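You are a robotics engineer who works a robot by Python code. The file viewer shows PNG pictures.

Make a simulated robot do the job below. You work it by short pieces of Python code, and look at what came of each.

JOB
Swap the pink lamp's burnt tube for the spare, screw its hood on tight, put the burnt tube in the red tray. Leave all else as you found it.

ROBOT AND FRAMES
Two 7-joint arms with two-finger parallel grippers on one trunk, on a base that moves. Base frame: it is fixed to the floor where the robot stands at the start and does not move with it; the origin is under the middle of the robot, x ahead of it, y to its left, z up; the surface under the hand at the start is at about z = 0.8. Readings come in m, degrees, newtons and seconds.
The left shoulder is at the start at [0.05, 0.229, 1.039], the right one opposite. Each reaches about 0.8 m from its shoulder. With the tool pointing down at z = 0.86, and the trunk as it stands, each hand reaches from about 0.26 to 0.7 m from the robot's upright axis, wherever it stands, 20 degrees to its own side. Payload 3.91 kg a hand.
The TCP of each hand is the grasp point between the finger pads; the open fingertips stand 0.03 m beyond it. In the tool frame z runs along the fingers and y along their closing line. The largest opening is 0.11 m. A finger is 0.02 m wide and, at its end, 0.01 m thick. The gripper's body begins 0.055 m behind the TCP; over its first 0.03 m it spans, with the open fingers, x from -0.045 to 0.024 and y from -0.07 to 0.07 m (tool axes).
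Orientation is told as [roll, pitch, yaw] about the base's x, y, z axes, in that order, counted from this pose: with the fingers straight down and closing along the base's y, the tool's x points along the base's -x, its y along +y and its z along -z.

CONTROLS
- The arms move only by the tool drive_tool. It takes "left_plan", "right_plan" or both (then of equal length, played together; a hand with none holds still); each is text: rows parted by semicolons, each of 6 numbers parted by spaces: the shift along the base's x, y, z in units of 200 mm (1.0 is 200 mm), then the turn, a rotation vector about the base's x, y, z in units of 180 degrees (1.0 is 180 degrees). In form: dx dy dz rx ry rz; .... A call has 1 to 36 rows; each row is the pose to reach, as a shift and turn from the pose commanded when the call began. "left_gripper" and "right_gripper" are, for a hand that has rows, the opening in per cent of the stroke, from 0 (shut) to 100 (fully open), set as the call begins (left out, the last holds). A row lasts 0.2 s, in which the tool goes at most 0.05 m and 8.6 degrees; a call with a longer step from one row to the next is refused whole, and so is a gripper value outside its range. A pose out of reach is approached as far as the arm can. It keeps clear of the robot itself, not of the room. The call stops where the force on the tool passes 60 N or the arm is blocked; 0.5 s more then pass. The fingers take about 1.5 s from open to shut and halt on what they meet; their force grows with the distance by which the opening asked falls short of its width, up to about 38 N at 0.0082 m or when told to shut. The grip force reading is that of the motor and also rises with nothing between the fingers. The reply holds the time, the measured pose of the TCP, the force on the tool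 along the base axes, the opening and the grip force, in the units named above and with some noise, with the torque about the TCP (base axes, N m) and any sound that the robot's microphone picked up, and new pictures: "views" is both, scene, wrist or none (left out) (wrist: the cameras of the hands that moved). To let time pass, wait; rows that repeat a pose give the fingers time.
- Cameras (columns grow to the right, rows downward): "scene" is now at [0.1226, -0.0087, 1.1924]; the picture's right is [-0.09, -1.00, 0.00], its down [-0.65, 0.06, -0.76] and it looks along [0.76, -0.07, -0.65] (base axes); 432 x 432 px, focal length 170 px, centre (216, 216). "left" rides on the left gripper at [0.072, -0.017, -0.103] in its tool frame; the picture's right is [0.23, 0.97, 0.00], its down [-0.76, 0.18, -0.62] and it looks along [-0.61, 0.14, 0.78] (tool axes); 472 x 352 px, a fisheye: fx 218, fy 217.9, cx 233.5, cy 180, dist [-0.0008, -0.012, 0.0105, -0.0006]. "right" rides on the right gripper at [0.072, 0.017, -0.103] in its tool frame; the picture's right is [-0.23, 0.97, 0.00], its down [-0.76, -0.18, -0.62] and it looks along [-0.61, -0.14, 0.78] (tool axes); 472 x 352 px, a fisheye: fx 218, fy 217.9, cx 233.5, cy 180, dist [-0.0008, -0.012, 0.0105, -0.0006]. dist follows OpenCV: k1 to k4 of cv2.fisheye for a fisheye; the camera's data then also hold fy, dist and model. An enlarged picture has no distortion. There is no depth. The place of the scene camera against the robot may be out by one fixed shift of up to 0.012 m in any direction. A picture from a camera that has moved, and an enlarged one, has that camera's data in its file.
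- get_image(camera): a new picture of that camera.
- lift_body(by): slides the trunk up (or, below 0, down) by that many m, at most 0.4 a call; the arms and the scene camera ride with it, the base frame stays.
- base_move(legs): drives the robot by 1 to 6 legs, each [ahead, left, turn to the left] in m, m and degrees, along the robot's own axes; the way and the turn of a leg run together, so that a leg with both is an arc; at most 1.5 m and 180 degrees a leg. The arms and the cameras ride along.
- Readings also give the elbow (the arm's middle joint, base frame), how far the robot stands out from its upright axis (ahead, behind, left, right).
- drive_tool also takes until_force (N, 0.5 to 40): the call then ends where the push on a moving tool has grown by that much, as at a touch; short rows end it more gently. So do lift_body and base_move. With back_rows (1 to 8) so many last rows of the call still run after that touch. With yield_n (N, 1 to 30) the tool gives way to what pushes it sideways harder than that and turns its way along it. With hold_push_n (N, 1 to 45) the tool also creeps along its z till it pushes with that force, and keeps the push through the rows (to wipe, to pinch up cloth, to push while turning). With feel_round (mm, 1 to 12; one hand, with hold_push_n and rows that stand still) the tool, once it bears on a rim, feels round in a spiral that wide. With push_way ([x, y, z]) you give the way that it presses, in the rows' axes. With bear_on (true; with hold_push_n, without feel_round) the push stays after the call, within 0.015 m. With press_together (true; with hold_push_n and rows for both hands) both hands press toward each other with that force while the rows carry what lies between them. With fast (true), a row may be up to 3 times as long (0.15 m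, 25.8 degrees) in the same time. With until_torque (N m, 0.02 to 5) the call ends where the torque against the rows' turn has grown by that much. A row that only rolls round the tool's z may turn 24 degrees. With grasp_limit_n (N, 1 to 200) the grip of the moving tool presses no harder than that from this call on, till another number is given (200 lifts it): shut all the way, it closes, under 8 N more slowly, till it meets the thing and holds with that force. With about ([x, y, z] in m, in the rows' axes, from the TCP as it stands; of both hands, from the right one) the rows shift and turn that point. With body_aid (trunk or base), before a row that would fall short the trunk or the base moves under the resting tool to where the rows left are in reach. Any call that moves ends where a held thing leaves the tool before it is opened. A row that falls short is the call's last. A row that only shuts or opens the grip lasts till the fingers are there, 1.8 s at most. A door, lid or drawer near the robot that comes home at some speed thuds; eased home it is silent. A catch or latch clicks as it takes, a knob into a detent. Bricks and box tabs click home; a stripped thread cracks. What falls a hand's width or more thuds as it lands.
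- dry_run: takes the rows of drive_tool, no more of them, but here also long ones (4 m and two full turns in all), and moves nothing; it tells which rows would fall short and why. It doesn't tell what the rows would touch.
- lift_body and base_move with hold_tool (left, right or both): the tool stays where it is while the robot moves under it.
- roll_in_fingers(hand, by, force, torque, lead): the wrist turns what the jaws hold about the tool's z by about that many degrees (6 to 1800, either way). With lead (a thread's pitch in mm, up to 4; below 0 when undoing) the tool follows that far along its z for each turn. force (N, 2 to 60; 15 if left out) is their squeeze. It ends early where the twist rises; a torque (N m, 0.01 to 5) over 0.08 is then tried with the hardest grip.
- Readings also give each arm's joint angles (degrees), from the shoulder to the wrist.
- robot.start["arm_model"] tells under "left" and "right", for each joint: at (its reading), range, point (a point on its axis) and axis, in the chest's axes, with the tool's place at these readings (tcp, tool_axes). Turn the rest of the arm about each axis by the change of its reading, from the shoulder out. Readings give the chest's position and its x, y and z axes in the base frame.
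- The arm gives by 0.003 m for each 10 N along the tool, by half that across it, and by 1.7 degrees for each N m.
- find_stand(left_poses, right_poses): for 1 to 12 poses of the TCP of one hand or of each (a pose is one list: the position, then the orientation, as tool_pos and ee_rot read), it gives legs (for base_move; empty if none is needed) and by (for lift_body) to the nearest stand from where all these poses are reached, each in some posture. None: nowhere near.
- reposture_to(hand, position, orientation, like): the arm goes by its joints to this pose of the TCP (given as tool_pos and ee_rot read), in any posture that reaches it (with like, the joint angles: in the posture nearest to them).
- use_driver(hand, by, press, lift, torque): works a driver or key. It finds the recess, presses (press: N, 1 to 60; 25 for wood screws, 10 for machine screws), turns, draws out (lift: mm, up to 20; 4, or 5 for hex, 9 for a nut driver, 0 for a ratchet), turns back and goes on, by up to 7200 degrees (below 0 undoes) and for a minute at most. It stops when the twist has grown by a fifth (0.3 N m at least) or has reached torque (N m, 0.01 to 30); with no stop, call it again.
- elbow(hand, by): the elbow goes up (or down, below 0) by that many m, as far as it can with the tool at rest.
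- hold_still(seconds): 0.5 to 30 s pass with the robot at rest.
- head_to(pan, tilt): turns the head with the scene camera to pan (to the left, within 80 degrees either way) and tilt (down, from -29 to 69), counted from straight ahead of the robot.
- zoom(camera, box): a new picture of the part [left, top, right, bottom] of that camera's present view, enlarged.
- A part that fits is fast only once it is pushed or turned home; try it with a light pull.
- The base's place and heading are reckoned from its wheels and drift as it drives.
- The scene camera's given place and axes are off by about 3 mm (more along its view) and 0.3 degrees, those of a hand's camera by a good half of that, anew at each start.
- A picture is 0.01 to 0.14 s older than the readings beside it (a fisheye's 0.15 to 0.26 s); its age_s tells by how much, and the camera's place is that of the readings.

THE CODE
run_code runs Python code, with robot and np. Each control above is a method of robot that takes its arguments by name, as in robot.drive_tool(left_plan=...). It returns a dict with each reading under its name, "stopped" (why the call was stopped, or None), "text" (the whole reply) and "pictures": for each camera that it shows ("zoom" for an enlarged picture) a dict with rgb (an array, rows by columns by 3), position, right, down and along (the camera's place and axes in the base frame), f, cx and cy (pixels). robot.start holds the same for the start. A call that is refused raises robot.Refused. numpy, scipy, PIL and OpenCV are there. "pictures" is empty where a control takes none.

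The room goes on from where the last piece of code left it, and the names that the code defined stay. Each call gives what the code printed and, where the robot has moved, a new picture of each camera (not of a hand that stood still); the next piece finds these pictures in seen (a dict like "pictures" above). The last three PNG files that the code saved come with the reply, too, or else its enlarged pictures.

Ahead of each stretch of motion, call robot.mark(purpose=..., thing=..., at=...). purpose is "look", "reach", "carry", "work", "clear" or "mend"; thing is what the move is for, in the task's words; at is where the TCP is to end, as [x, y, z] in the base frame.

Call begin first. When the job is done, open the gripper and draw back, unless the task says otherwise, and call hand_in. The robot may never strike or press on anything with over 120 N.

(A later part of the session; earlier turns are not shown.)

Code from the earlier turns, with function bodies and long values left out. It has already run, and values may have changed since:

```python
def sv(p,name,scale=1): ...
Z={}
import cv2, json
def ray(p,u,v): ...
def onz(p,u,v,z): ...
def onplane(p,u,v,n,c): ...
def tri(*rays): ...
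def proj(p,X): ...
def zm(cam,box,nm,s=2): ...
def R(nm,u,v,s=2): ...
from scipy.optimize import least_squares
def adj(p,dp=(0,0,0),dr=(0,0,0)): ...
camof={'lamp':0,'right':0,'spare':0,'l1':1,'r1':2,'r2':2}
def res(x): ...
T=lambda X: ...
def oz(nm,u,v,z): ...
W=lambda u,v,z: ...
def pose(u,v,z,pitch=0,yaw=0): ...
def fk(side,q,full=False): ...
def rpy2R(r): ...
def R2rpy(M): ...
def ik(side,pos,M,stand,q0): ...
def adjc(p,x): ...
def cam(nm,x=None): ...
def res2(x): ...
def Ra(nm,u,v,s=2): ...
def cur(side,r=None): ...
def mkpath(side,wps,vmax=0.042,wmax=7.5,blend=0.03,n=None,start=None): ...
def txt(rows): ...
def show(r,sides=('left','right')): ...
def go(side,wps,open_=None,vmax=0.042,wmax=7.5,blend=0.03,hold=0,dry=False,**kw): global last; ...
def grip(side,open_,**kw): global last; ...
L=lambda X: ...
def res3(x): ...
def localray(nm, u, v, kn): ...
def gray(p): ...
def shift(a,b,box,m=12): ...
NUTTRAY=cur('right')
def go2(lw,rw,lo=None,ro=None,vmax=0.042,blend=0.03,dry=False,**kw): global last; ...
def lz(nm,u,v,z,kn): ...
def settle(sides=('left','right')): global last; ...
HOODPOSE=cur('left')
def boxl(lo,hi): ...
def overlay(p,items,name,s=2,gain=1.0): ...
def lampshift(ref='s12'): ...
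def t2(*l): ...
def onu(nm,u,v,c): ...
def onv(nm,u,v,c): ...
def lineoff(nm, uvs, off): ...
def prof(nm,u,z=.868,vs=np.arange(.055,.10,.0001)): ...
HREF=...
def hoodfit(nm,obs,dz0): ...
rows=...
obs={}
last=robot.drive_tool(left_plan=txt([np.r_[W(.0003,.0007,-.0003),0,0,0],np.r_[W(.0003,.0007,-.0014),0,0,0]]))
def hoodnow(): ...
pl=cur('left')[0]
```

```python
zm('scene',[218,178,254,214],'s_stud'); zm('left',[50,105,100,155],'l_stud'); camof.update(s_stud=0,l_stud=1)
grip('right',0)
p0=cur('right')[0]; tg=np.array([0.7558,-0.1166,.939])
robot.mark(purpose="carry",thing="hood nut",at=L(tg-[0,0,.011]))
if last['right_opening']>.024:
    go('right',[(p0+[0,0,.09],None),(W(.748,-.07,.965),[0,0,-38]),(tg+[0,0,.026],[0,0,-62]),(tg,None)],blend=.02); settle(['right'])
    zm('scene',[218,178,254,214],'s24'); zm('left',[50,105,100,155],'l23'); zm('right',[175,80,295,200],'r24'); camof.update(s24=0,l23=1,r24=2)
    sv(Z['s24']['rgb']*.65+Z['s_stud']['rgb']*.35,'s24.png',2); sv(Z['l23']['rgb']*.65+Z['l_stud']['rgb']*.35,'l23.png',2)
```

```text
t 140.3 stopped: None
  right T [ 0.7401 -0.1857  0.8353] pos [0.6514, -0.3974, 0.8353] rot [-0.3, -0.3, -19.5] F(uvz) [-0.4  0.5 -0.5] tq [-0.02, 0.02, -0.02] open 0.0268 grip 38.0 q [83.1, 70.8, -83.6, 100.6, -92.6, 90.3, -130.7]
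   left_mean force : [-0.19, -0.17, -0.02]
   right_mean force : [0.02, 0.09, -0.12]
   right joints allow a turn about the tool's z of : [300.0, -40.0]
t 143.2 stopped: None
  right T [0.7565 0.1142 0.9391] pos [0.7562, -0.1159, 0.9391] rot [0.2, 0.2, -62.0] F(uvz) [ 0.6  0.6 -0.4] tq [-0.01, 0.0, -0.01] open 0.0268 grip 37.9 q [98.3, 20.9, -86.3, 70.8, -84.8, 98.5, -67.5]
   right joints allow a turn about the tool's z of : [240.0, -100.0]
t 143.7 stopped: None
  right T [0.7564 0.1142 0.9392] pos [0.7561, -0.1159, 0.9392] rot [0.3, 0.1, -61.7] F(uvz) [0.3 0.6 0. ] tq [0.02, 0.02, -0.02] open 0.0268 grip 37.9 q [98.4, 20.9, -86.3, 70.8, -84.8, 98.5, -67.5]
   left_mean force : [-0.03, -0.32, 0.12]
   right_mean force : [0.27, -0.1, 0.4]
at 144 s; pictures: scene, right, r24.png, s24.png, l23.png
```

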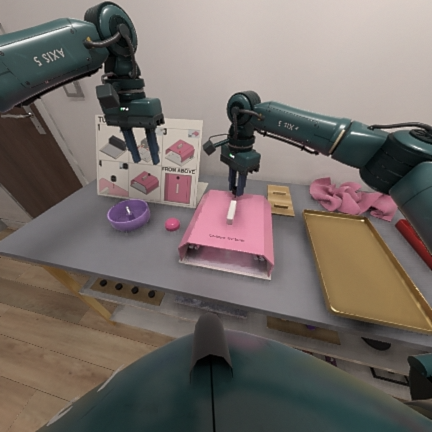

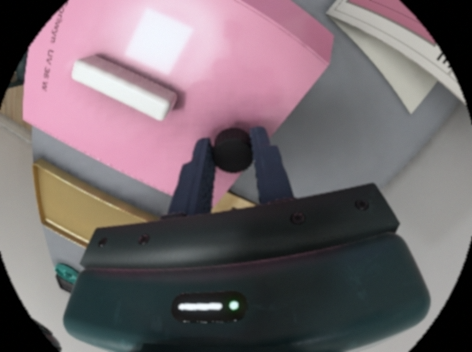

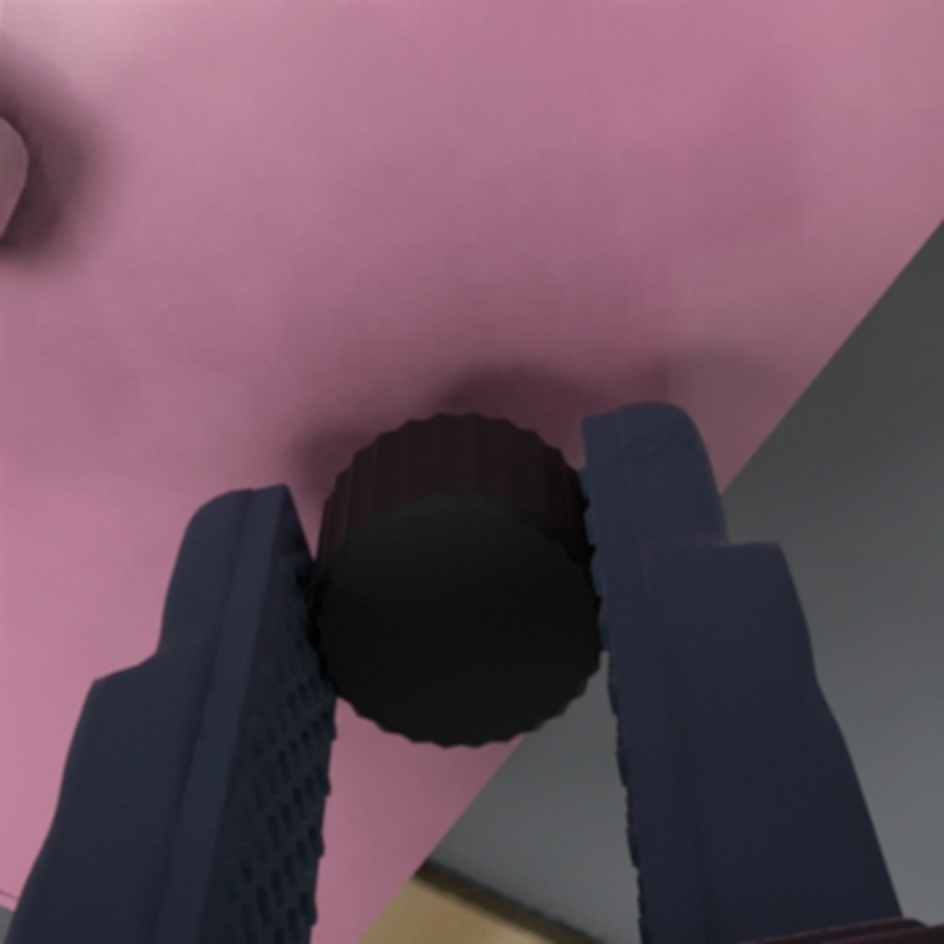

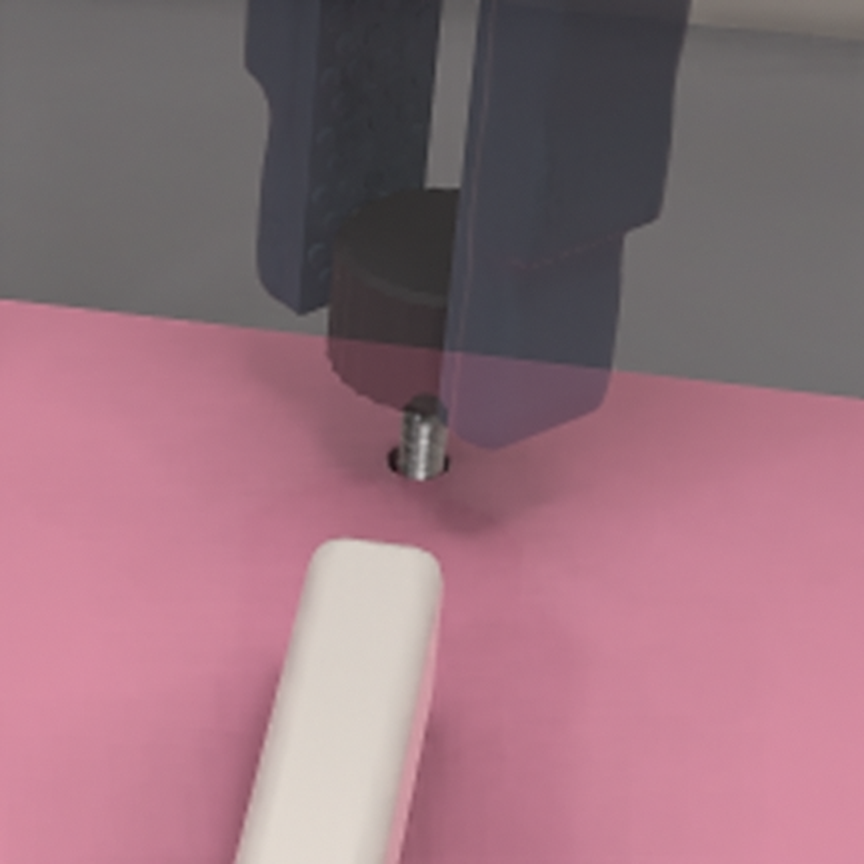

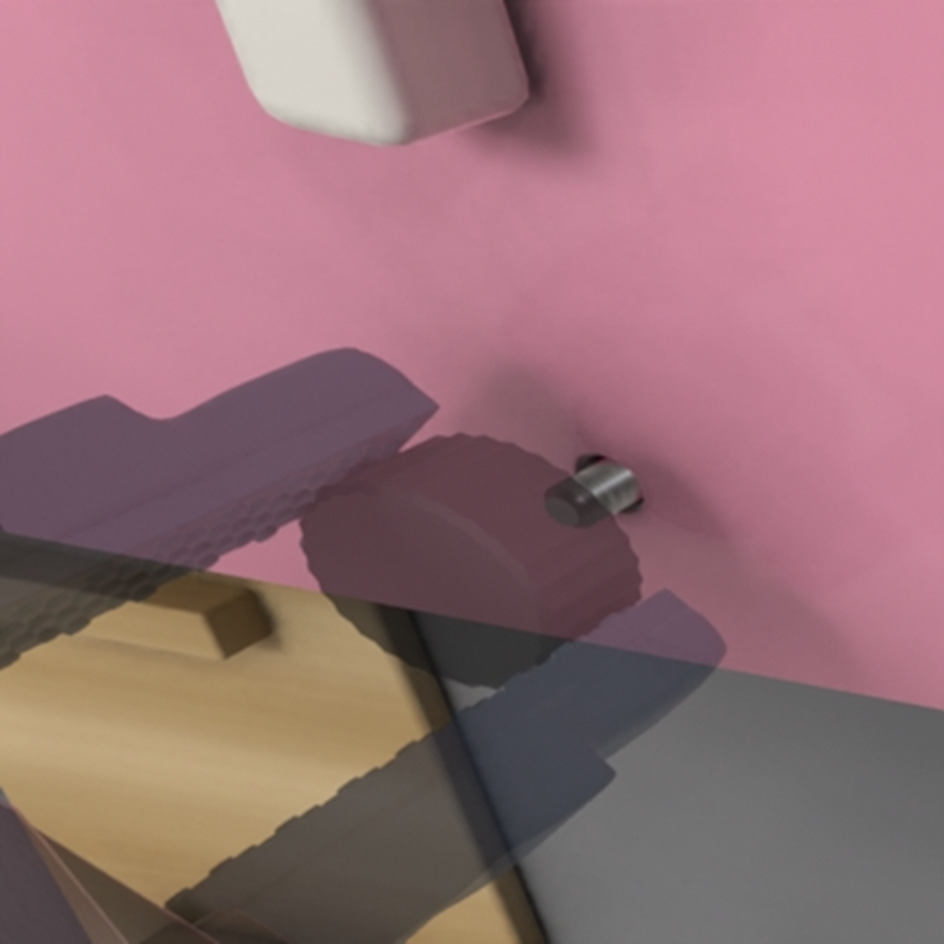

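```python
st,e=tri(Ra('s24',424,403),Ra('l23',566,510)); print('stud top',T(st),e)
def nutfit(top,bot):
    a=np.linspace(0,2*np.pi,720)
    def f(x):
        out=[]
        for l,z in((top,x[2]+x[4]),(bot,x[2])):
            for nm,uvs in l.items():
                p=cam(nm); C=np.array([proj(p,W(x[0]+x[3]*np.cos(t),x[1]+x[3]*np.sin(t),z))*2 for t in a]).astype(np.float32)
                out+=[cv2.pointPolygonTest(C,(float(u),float(v)),True) for u,v in uvs]
        return np.r_[out,(x[3]-.0142)/.0002,(x[4]-.017)/.001]
    s=least_squares(f,np.r_[T(st)[:2],.905,.0142,.017],x_scale=.001,diff_step=None,jac=lambda x:np.array([(f(x+d)-f(x-d))/1e-4 for d in np.eye(5)*5e-5]).T)
    print('nut',s.x,'offset mm',(s.x[:3]-T(st))*1000,np.round(s.fun,1)); return s.x
nutfit({'s24':[(435,187),(333,243),(370,204)],'l23':[(301,525),(340,612),(400,660),(480,686)]},{'s24':[(327,352),(400,409),(360,393)],'l23':[(460,433),(560,475),(620,535),(641,585)]})
```

```text
stud top [0.7573 0.114  0.899 ] [4.103370310266038e-06, 4.1033703102935245e-06]
nut [0.7583 0.1131 0.9066 0.014  0.0155] offset mm [ 1.0022 -0.932   7.6062] [-2.6 -1.2  1.8  1.4 -0.1 -1.   1.3 -1.  -3.1 -2.3 -0.8  4.2  3.4 -0.8
 -1.  -1.5]
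at 144 s; pictures: none, as the robot has not moved
```

```python
rows=[np.r_[W(-.0009*min(1,z/.004),.0007*min(1,z/.004),-z),0,0,0] for z in(.002,.004,.006,.0075,.009,.0105,.012,.0135,.015,.016)]
last=robot.drive_tool(right_plan=txt(rows),until_force=3.5); show(last,['right']); settle(['right'])
zm('scene',[218,178,254,214],'s25'); zm('left',[50,105,100,155],'l24'); zm('right',[175,80,295,200],'r25'); camof.update(s25=0,l24=1,r25=2)
sv(Z['s25']['rgb']*.65+Z['s_stud']['rgb']*.35,'s25.png',2); sv(Z['l24']['rgb']*.65+Z['l_stud']['rgb']*.35,'l24.png',2)
```

```text
t 145.8 stopped: stopped in row 8 (right hand): the force on the tool changed by as much as was asked; the commanded pose now lies on the row's line, as far along as the tool got
  right T [0.7563 0.1131 0.9273] pos [0.7557, -0.1169, 0.9273] rot [0.3, 0.1, -61.7] F(uvz) [0.7 1.4 0.3] tq [-0.01, -0.01, 0.0] open 0.0268 grip 38.1 q [97.3, 21.2, -86.7, 71.6, -85.4, 97.4, -67.1]
   right joints allow a turn about the tool's z of : [240.0, -100.0]
   stopped in row 8 (right hand) : the force on the tool changed by as much as was asked; the commanded pose now lies on the row's line, as far along as the tool got
t 146.3 stopped: None
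  right T [0.7562 0.1132 0.9273] pos [0.7557, -0.1168, 0.9273] rot [0.3, 0.1, -61.8] F(uvz) [2.1 1.2 1.2] tq [-0.04, 0.06, -0.01] open 0.0268 grip 37.9 q [97.3, 21.2, -86.7, 71.8, -85.4, 97.4, -67.0]
   left_mean force : [0.25, 0.35, 0.24]
   right_mean force : [2.17, 0.14, 0.58]
at 146 s; pictures: scene, right, r25.png, s25.png, l24.png
```

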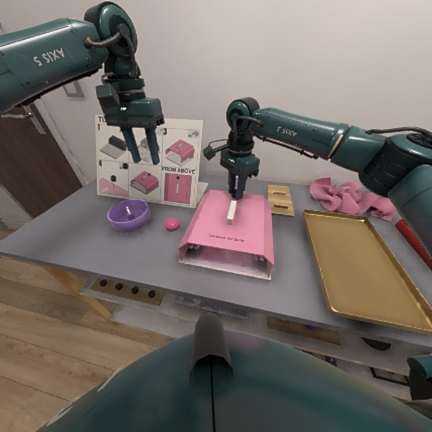

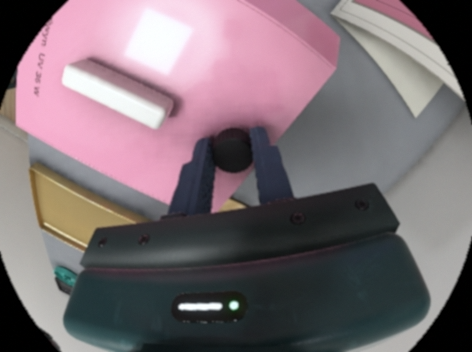

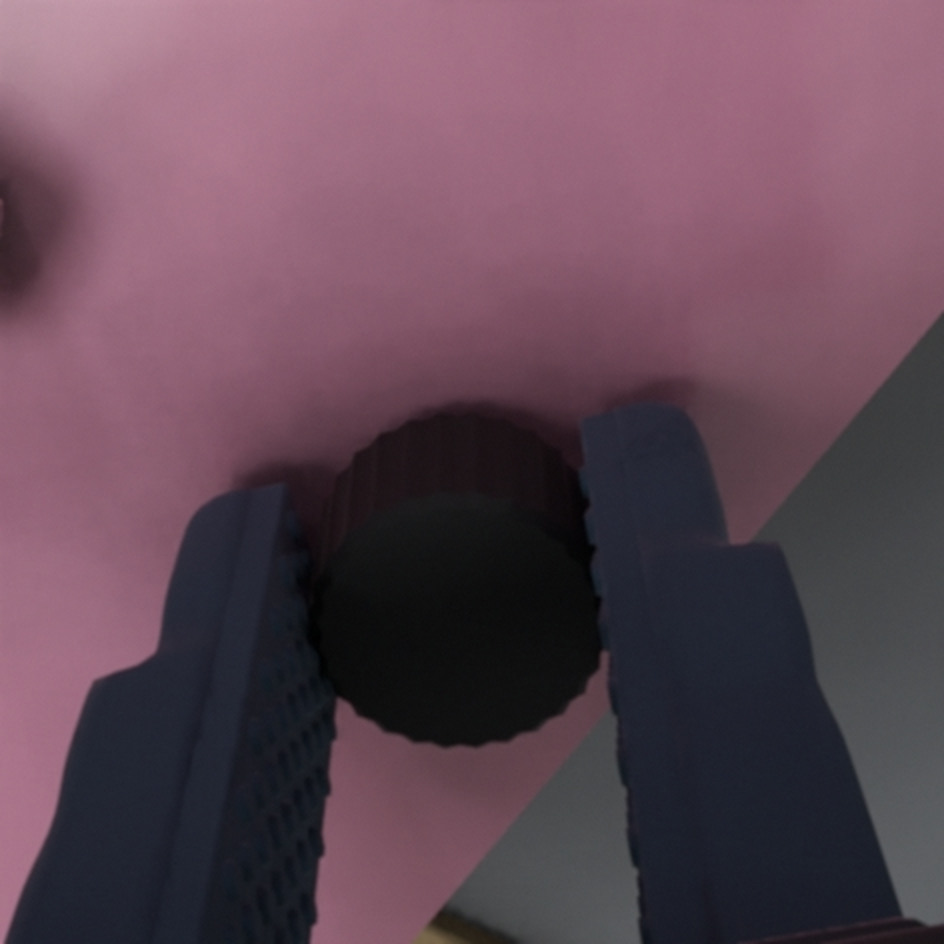

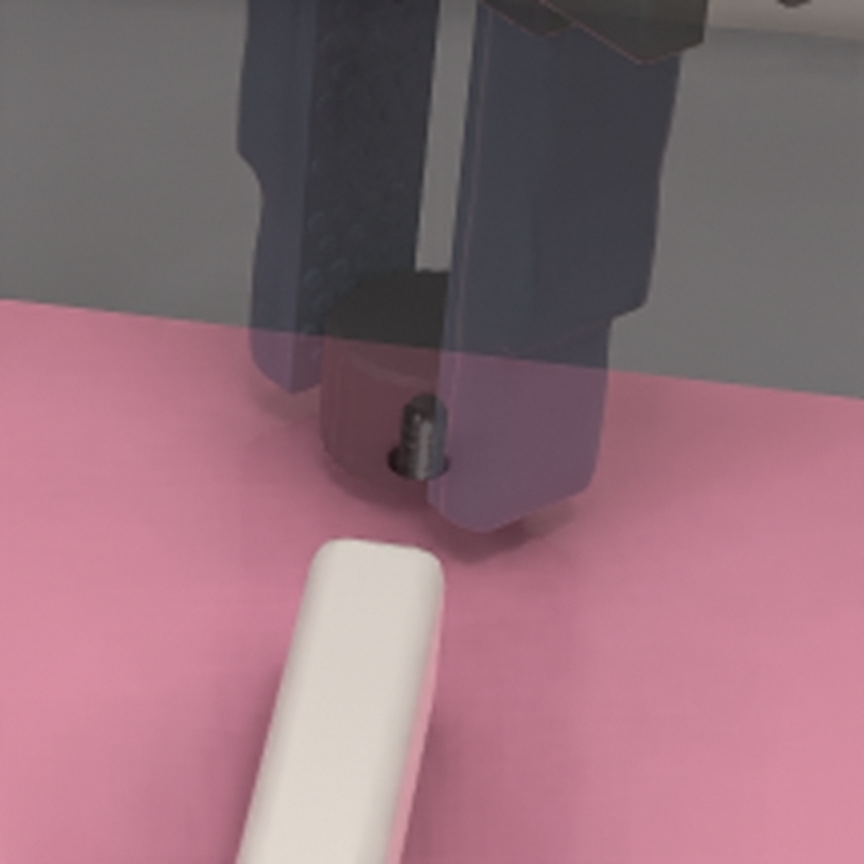

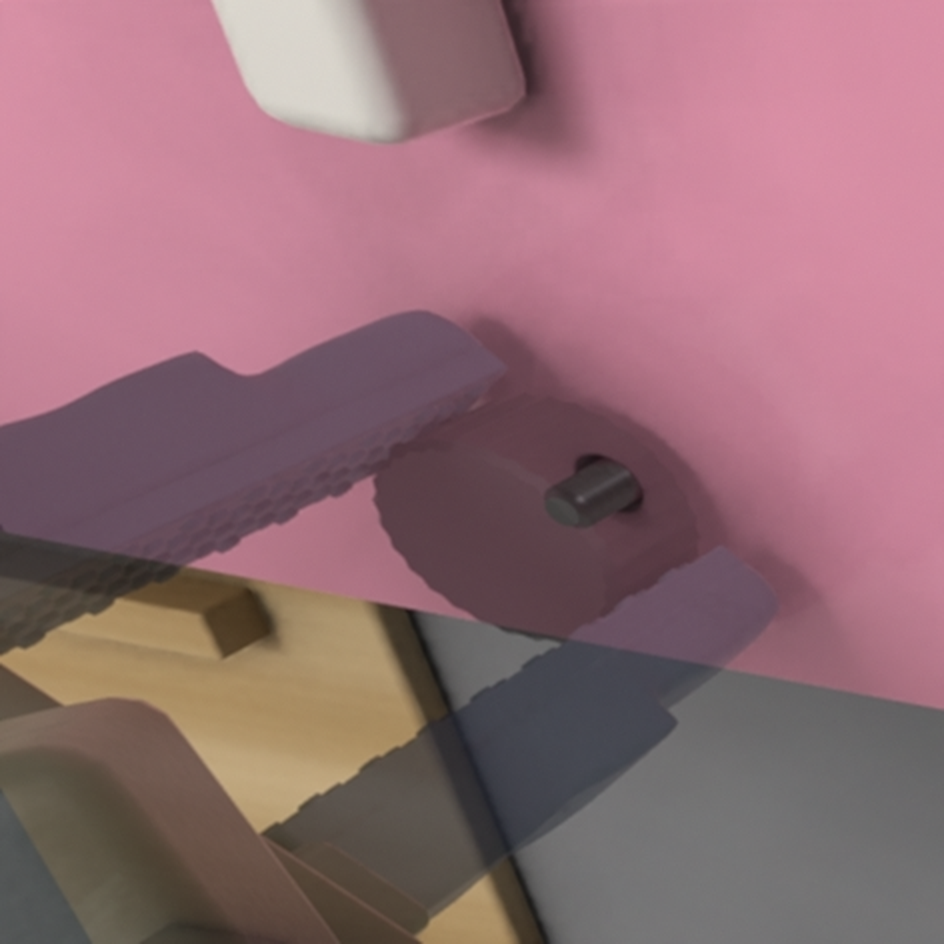

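```python
robot.mark(purpose="work",thing="hood nut",at=[0.7557,-0.1168,0.924])
last=robot.roll_in_fingers(hand='right',by=720,force=20,lead=0.8); show(last,['right']); settle(['right'])
zm('scene',[218,178,254,214],'s26'); zm('scene',[172,180,280,288],'s7'); zm('left',[50,105,100,155],'l25')
print('scene nut vs tight',shift(Z['ref0'],Z['s7'],[466,115,520,160]),'base',shift(Z['ref0'],Z['s7'],[740,783,820,825]),'handle',shift(Z['ref0'],Z['s7'],[425,280,500,370]))
print('vs start of thread',shift(Z['s25'],Z['s26'],[305,400,420,520],16),shift(Z['s25'],Z['s26'],[290,525,460,620]))
```

```text
t 171.4 stopped: None
  right T [0.7582 0.1139 0.9263] pos [0.7578, -0.1167, 0.9263] rot [-0.8, 0.3, 117.8] F(uvz) [-0.7  0.4  0.3] tq [-0.01, 0.01, 0.03] open 0.0423 grip 0.0 q [95.0, 21.5, -83.3, 72.3, -88.7, 99.0, 113.4]
   left_mean force : [-0.02, -0.15, 0.2]
   right_mean force : [0.11, -0.35, -0.45]
   fingers rolled : 720.0
   strokes : 5
t 172.0 stopped: None
  right T [0.7582 0.1139 0.9263] pos [0.7578, -0.1167, 0.9263] rot [-0.9, 0.3, 117.9] F(uvz) [-0.1  1.1  0.3] tq [0.04, -0.02, -0.01] open 0.0423 grip 0.0 q [95.0, 21.5, -83.3, 72.3, -88.7, 99.0, 113.4]
   left_mean force : [0.0, 0.16, -0.06]
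   right_mean force : [-0.17, 0.41, 0.24]
scene nut vs tight [ 0.821  -5.9681  0.8971] base [ 1.2492 -1.28    0.9817] handle [ 0.3539 -1.3022  0.991 ]
vs start of thread [-1.9478  4.1385  0.991 ] [-1.0697  0.0492  0.9892]
at 172 s; pictures: scene, right, s26.png, s7.png, l25.png
```

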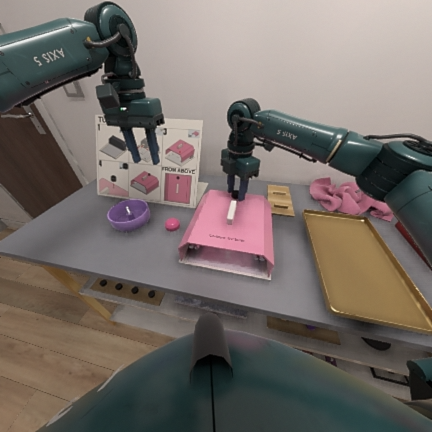

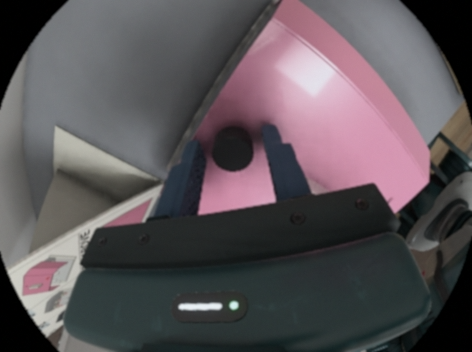

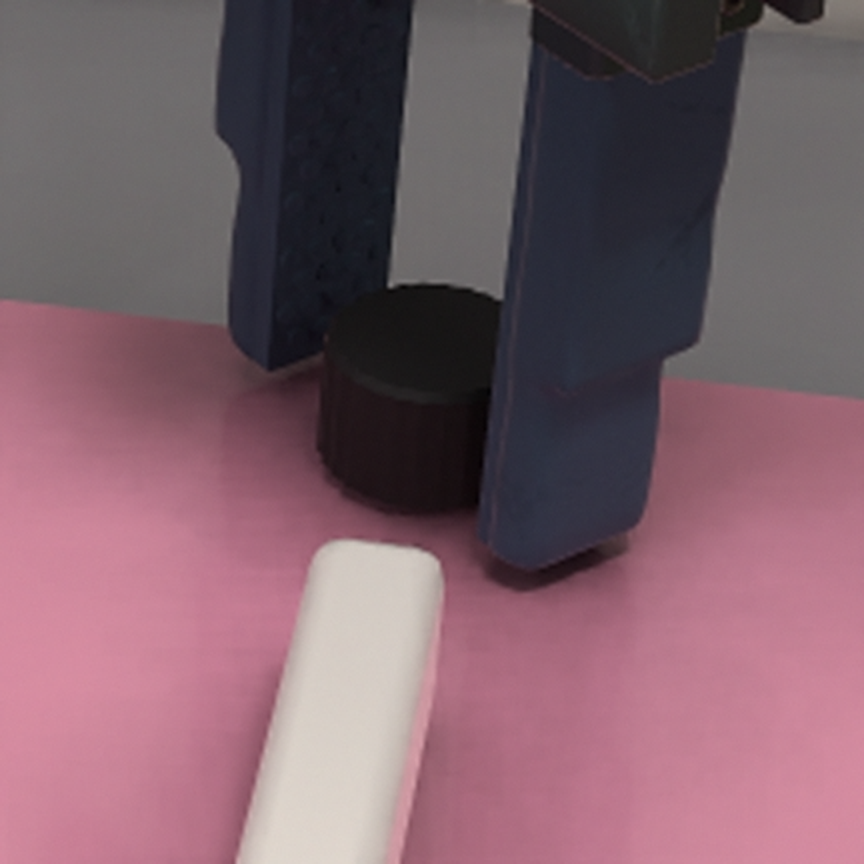

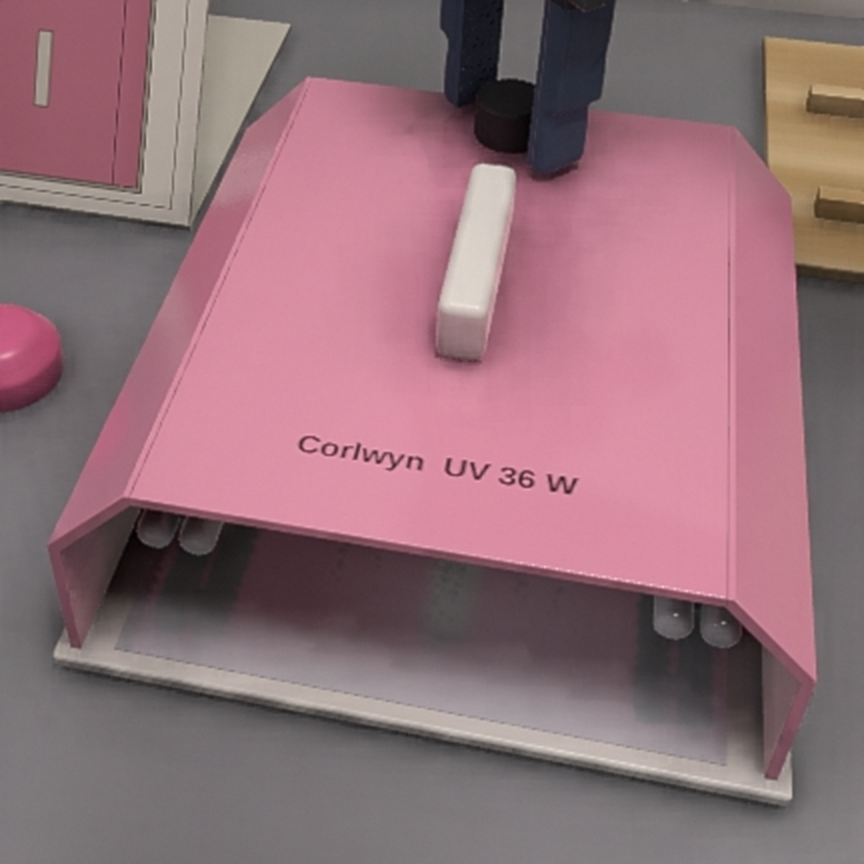

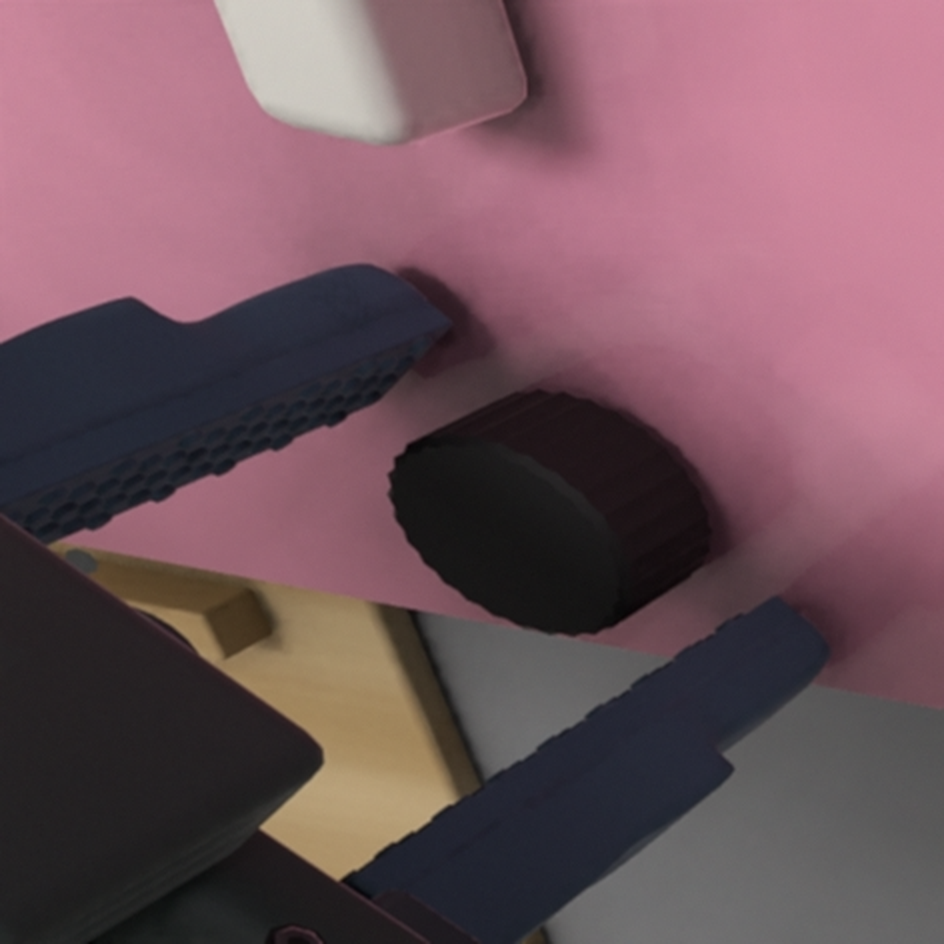

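```python
last=robot.roll_in_fingers(hand='right',by=1260,force=22,lead=0.8,torque=0.4); show(last,['right']); print(last['text'][-260:]); settle(['right'])
zm('scene',[218,178,254,214],'s27'); zm('scene',[172,180,280,288],'s7'); zm('left',[50,105,100,155],'l26')
print('scene nut vs tight',shift(Z['ref0'],Z['s7'],[466,115,520,160]),'base',shift(Z['ref0'],Z['s7'],[740,783,820,825]),'handle',shift(Z['ref0'],Z['s7'],[425,280,500,370]),'card',shift(Z['ref0'],Z['s7'],[150,170,225,240]))
```

```text
t 208.2 stopped: the twist at the wrist rose to the torque asked for
  right T [0.7559 0.1126 0.924 ] pos [0.7552, -0.1173, 0.924] rot [-0.3, 0.9, 153.3] F(uvz) [ 0.6 -0.9 -0.1] tq [-0.01, 0.02, 0.0] open 0.0427 grip 0.1 q [92.8, 21.0, -80.0, 72.3, -91.7, 100.9, 78.1]
   left_mean force : [-0.17, 0.15, 0.13]
   right_mean force : [-0.11, 0.01, 0.05]
   fingers rolled : 741.0
   strokes : 6
0.629, 0.295, 0.387, 0.39]
chest position: [0.2092, -0.0139, 1.0376]
chest axes: [[1.0, 0.002, 0.0], [-0.002, 1.0, 0.0], [0.0, 0.0, 1.0]]
head pan, tilt: [-5.3, 40.6]
fingers rolled: 741.0
strokes: 6
stopped: the twist at the wrist rose to the torque asked for
t 208.7 stopped: None
  right T [0.7559 0.1125 0.924 ] pos [0.7552, -0.1174, 0.924] rot [-0.3, 0.9, 153.4] F(uvz) [-0.2 -0.1  0.2] tq [0.0, -0.01, 0.0] open 0.0427 grip 0.0 q [92.8, 21.0, -80.0, 72.3, -91.7, 100.9, 78.0]
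   left_mean force : [-0.2, 0.01, 0.08]
   right_mean force : [0.01, -0.04, -0.08]
scene nut vs tight [ 0.3622 -2.9278  0.8947] base [ 1.2388 -1.2565  0.9812] handle [ 0.3734 -1.2636  0.9904] card [-0.2199 -2.1972  0.9793]
at 209 s; pictures: scene, right, s27.png, s7.png, l26.png
```

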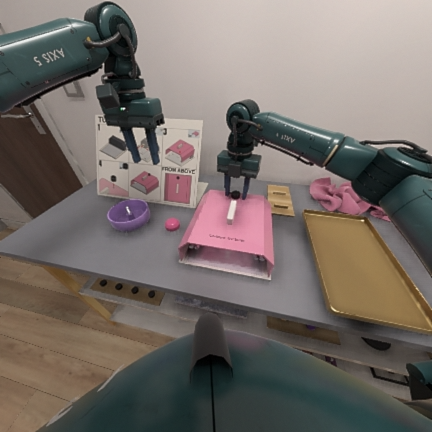

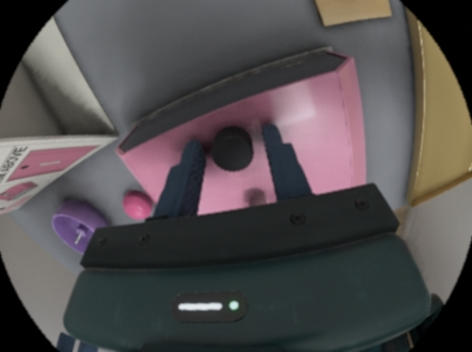

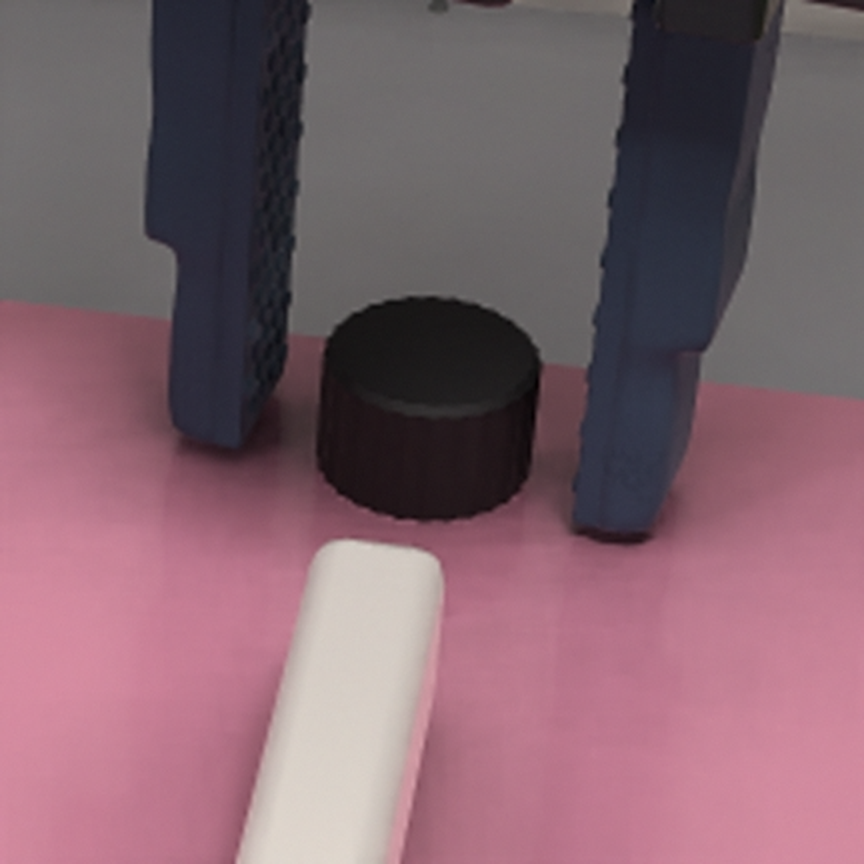

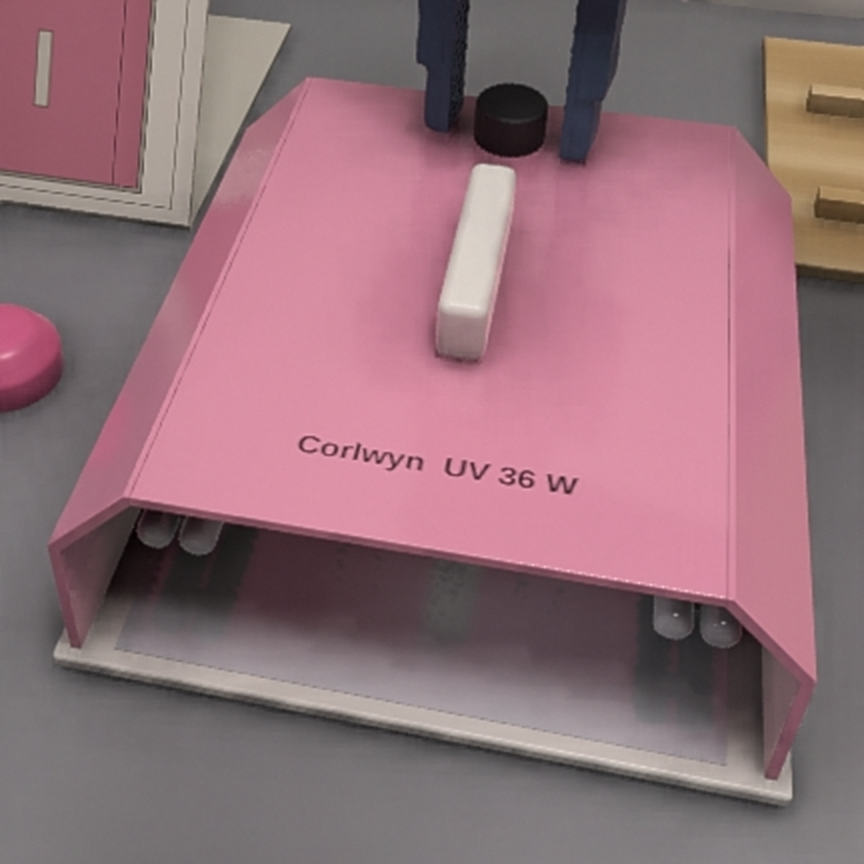

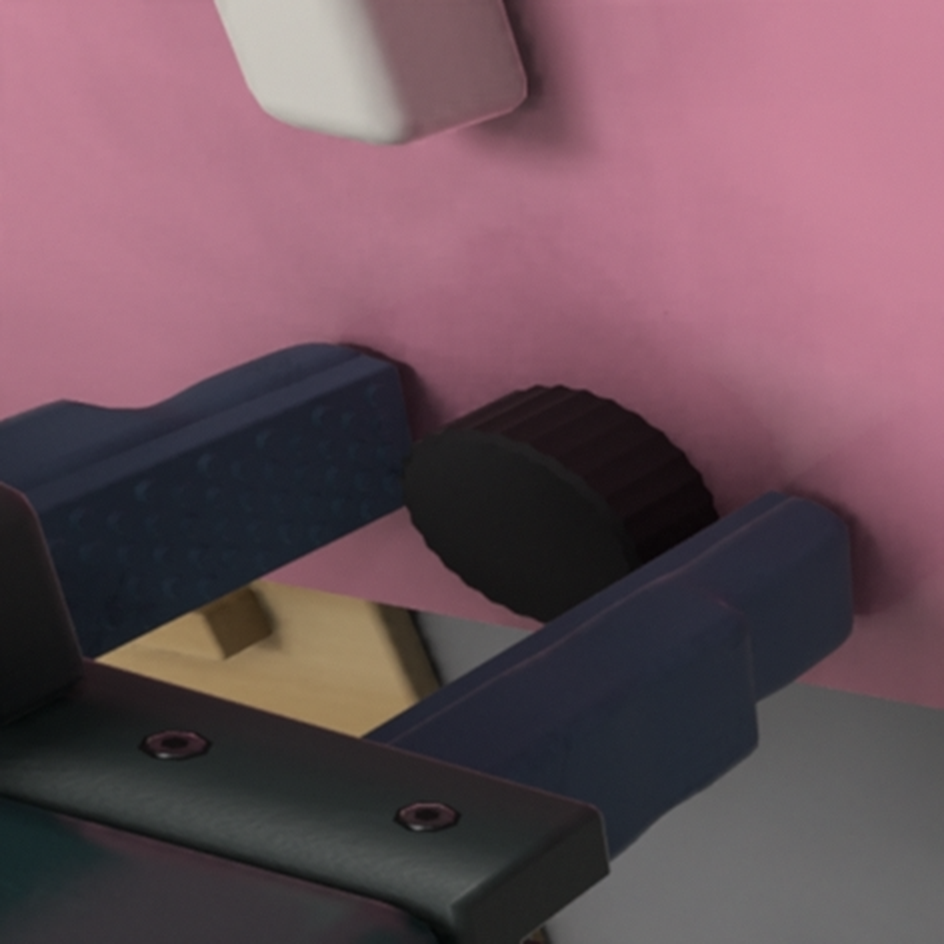

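```python
p0=cur('right')[0]; tg=W(.66,-.14,1.05)
robot.mark(purpose="clear",thing="hood nut",at=L(tg))
wp=[(p0+[0,0,.08],None),(tg,None)]
go('right',wp,dry=True)
go('right',wp,open_=0.08,blend=.025); settle()
hoodnow()
print('nut vs start',shift(Z['ref0'],Z['s22'],[466,100,556,160]),shift(Z['s2'],Z['s22'],[466,78,556,160]),'hood corners',shift(Z['s2'],Z['s22'],[715,112,755,150]),shift(Z['s2'],Z['s22'],[290,66,325,100]),'board',shift(Z['s2'],Z['s22'],[750,28,790,70]))
sv(np.concatenate([Z['s2']['rgb'],Z['s22']['rgb']],1),'before_after.png',1.5)
zm('scene',[300,170,432,302],'fin_r')
p=robot.get_image(camera='right')['pictures']['right']; c=proj(p,W(.735,-.47,.81)); print(c)
zm('right',[max(0,c[0]-60),max(0,c[1]-60),min(472,c[0]+60),min(352,c[1]+60)],'fin_tray')
```

```text
10 every row is in reach
t 211.2 stopped: None
  right T [ 0.6617 -0.1386  1.05  ] pos [0.5905, -0.3291, 1.05] rot [-0.3, 0.9, 153.4] F(uvz) [-0.5 -0.1 -0.5] tq [0.03, -0.01, -0.01] open 0.0795 grip 0.2 q [122.0, 65.0, -90.6, 107.0, -68.5, 112.2, 72.8]
   right joints allow a turn about the tool's z of : [100.0, -240.0]
t 211.7 stopped: None
  left T [0.6763 0.3338 1.0496] pos [0.745, 0.1176, 1.0496] rot [0.1, -0.1, -17.4] F(uvz) [ 0.1 -1.  -0.2] tq [0.0, 0.0, 0.0] open 0.0403 grip 0.1 q [112.0, 21.6, -89.1, 65.5, -74.7, 106.3, -151.2]
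  right T [ 0.6612 -0.1383  1.0501] pos [0.5901, -0.3287, 1.0501] rot [-0.3, 0.9, 153.4] F(uvz) [-0.8  0.4  1.2] tq [-0.01, -0.01, -0.01] open 0.0795 grip 0.1 q [122.0, 64.9, -90.6, 107.0, -68.4, 112.2, 72.9]
   left_mean force : [-0.07, 0.02, 0.0]
   right_mean force : [0.04, 0.28, 0.2]
cam off [ 1.2653 -0.1173  0.9922] [0.6118 0.086  0.9947] 
hole shift mm [-0.6176  0.3626  0.2135] deg [-0.0135  0.0192  0.1175] rms 0.2239817517597882
nut vs start [ 0.0909 -0.3435  0.9652] [0.6726 0.727  0.9814] hood corners [-0.4144  0.6142  0.9814] [-0.7141  1.0925  0.9761] board [0.6833 0.2436 0.9747]
[400.2101   0.1208]
at 212 s; pictures: scene, right, before_after.png, fin_r.png, fin_tray.png
```

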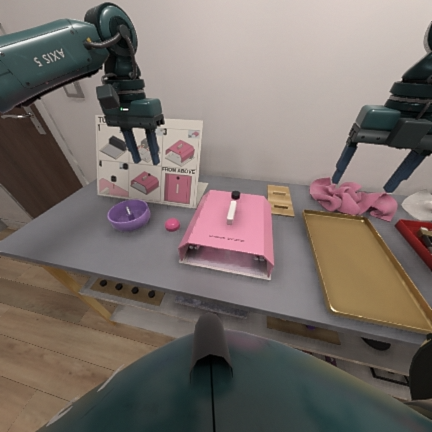

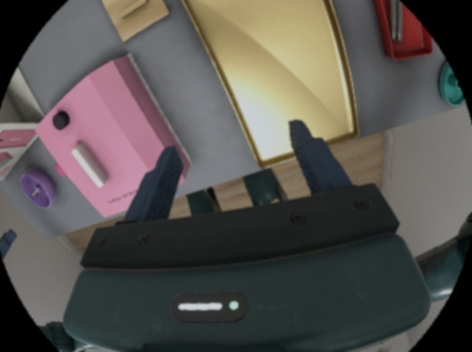

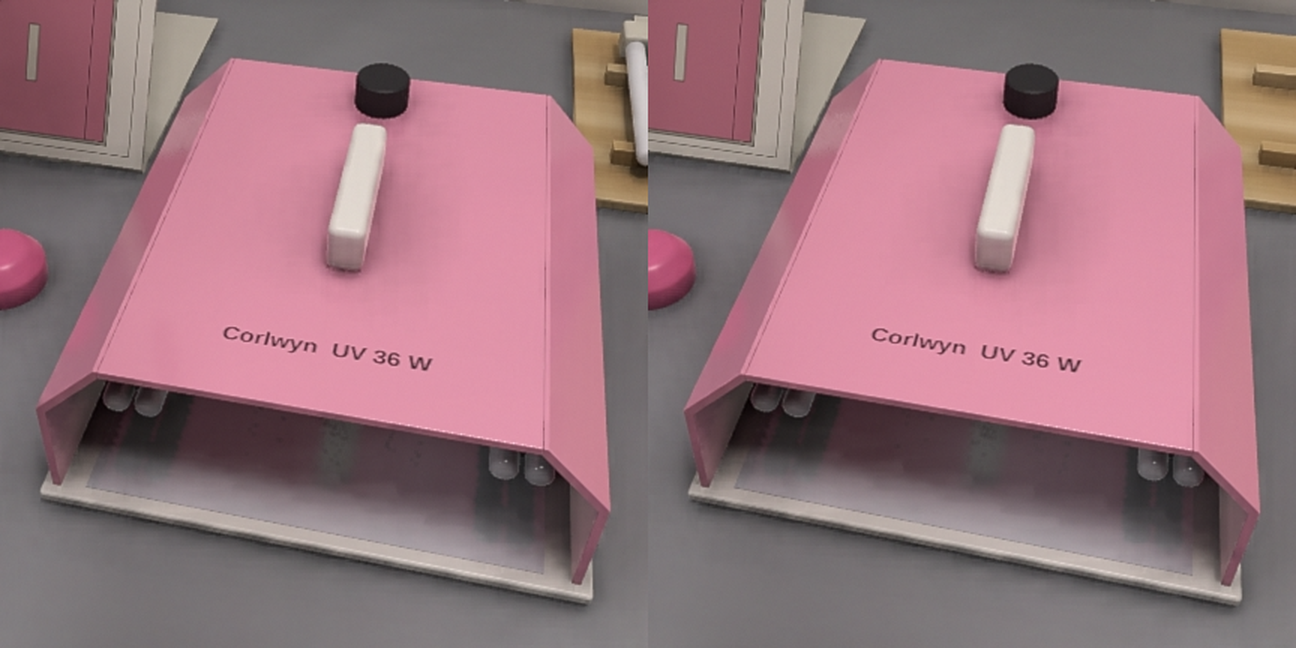

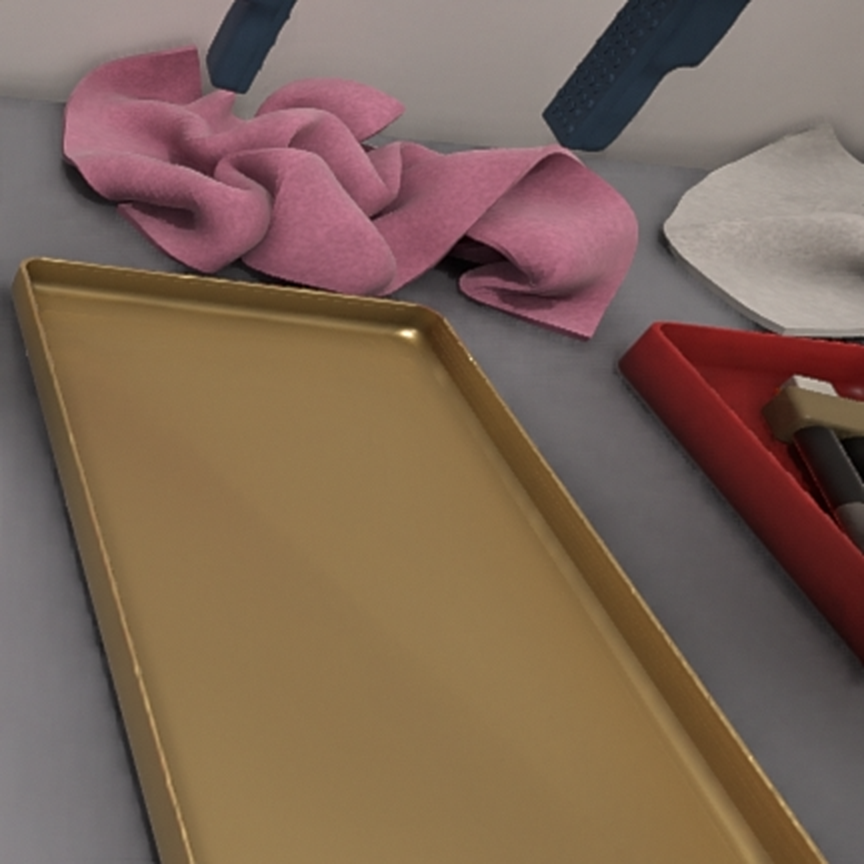

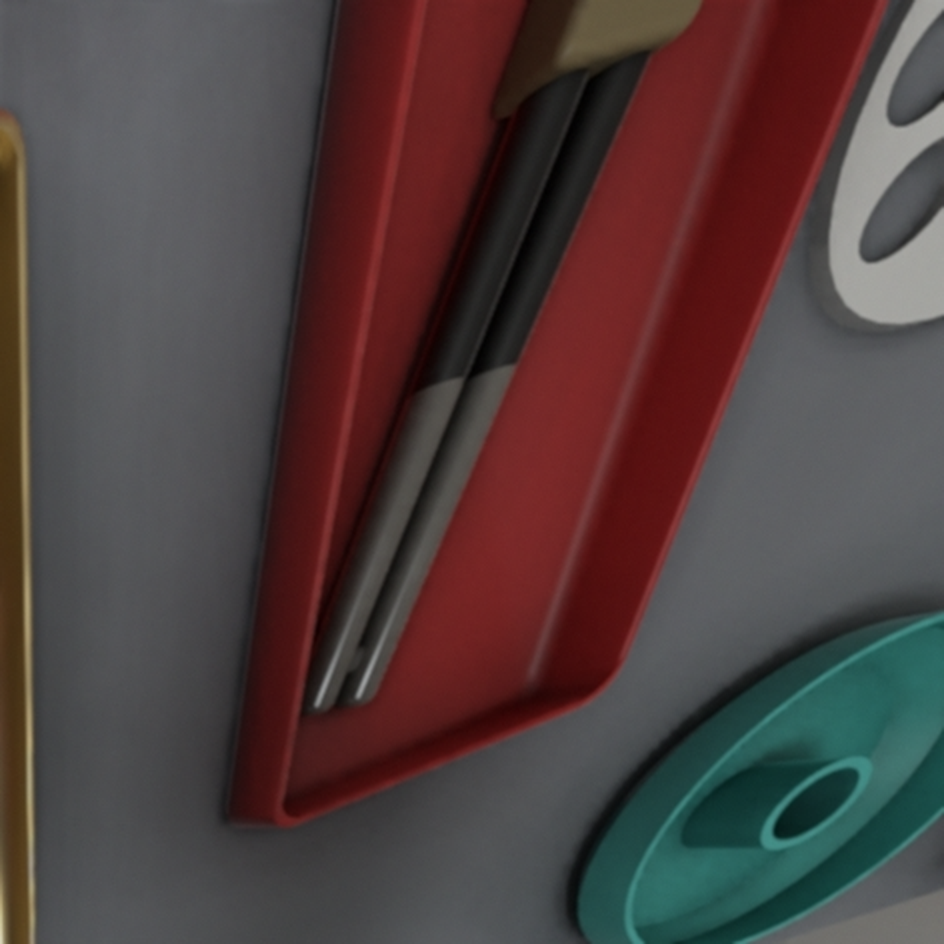

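Request:
hand_in()

```text
Handed in.
```

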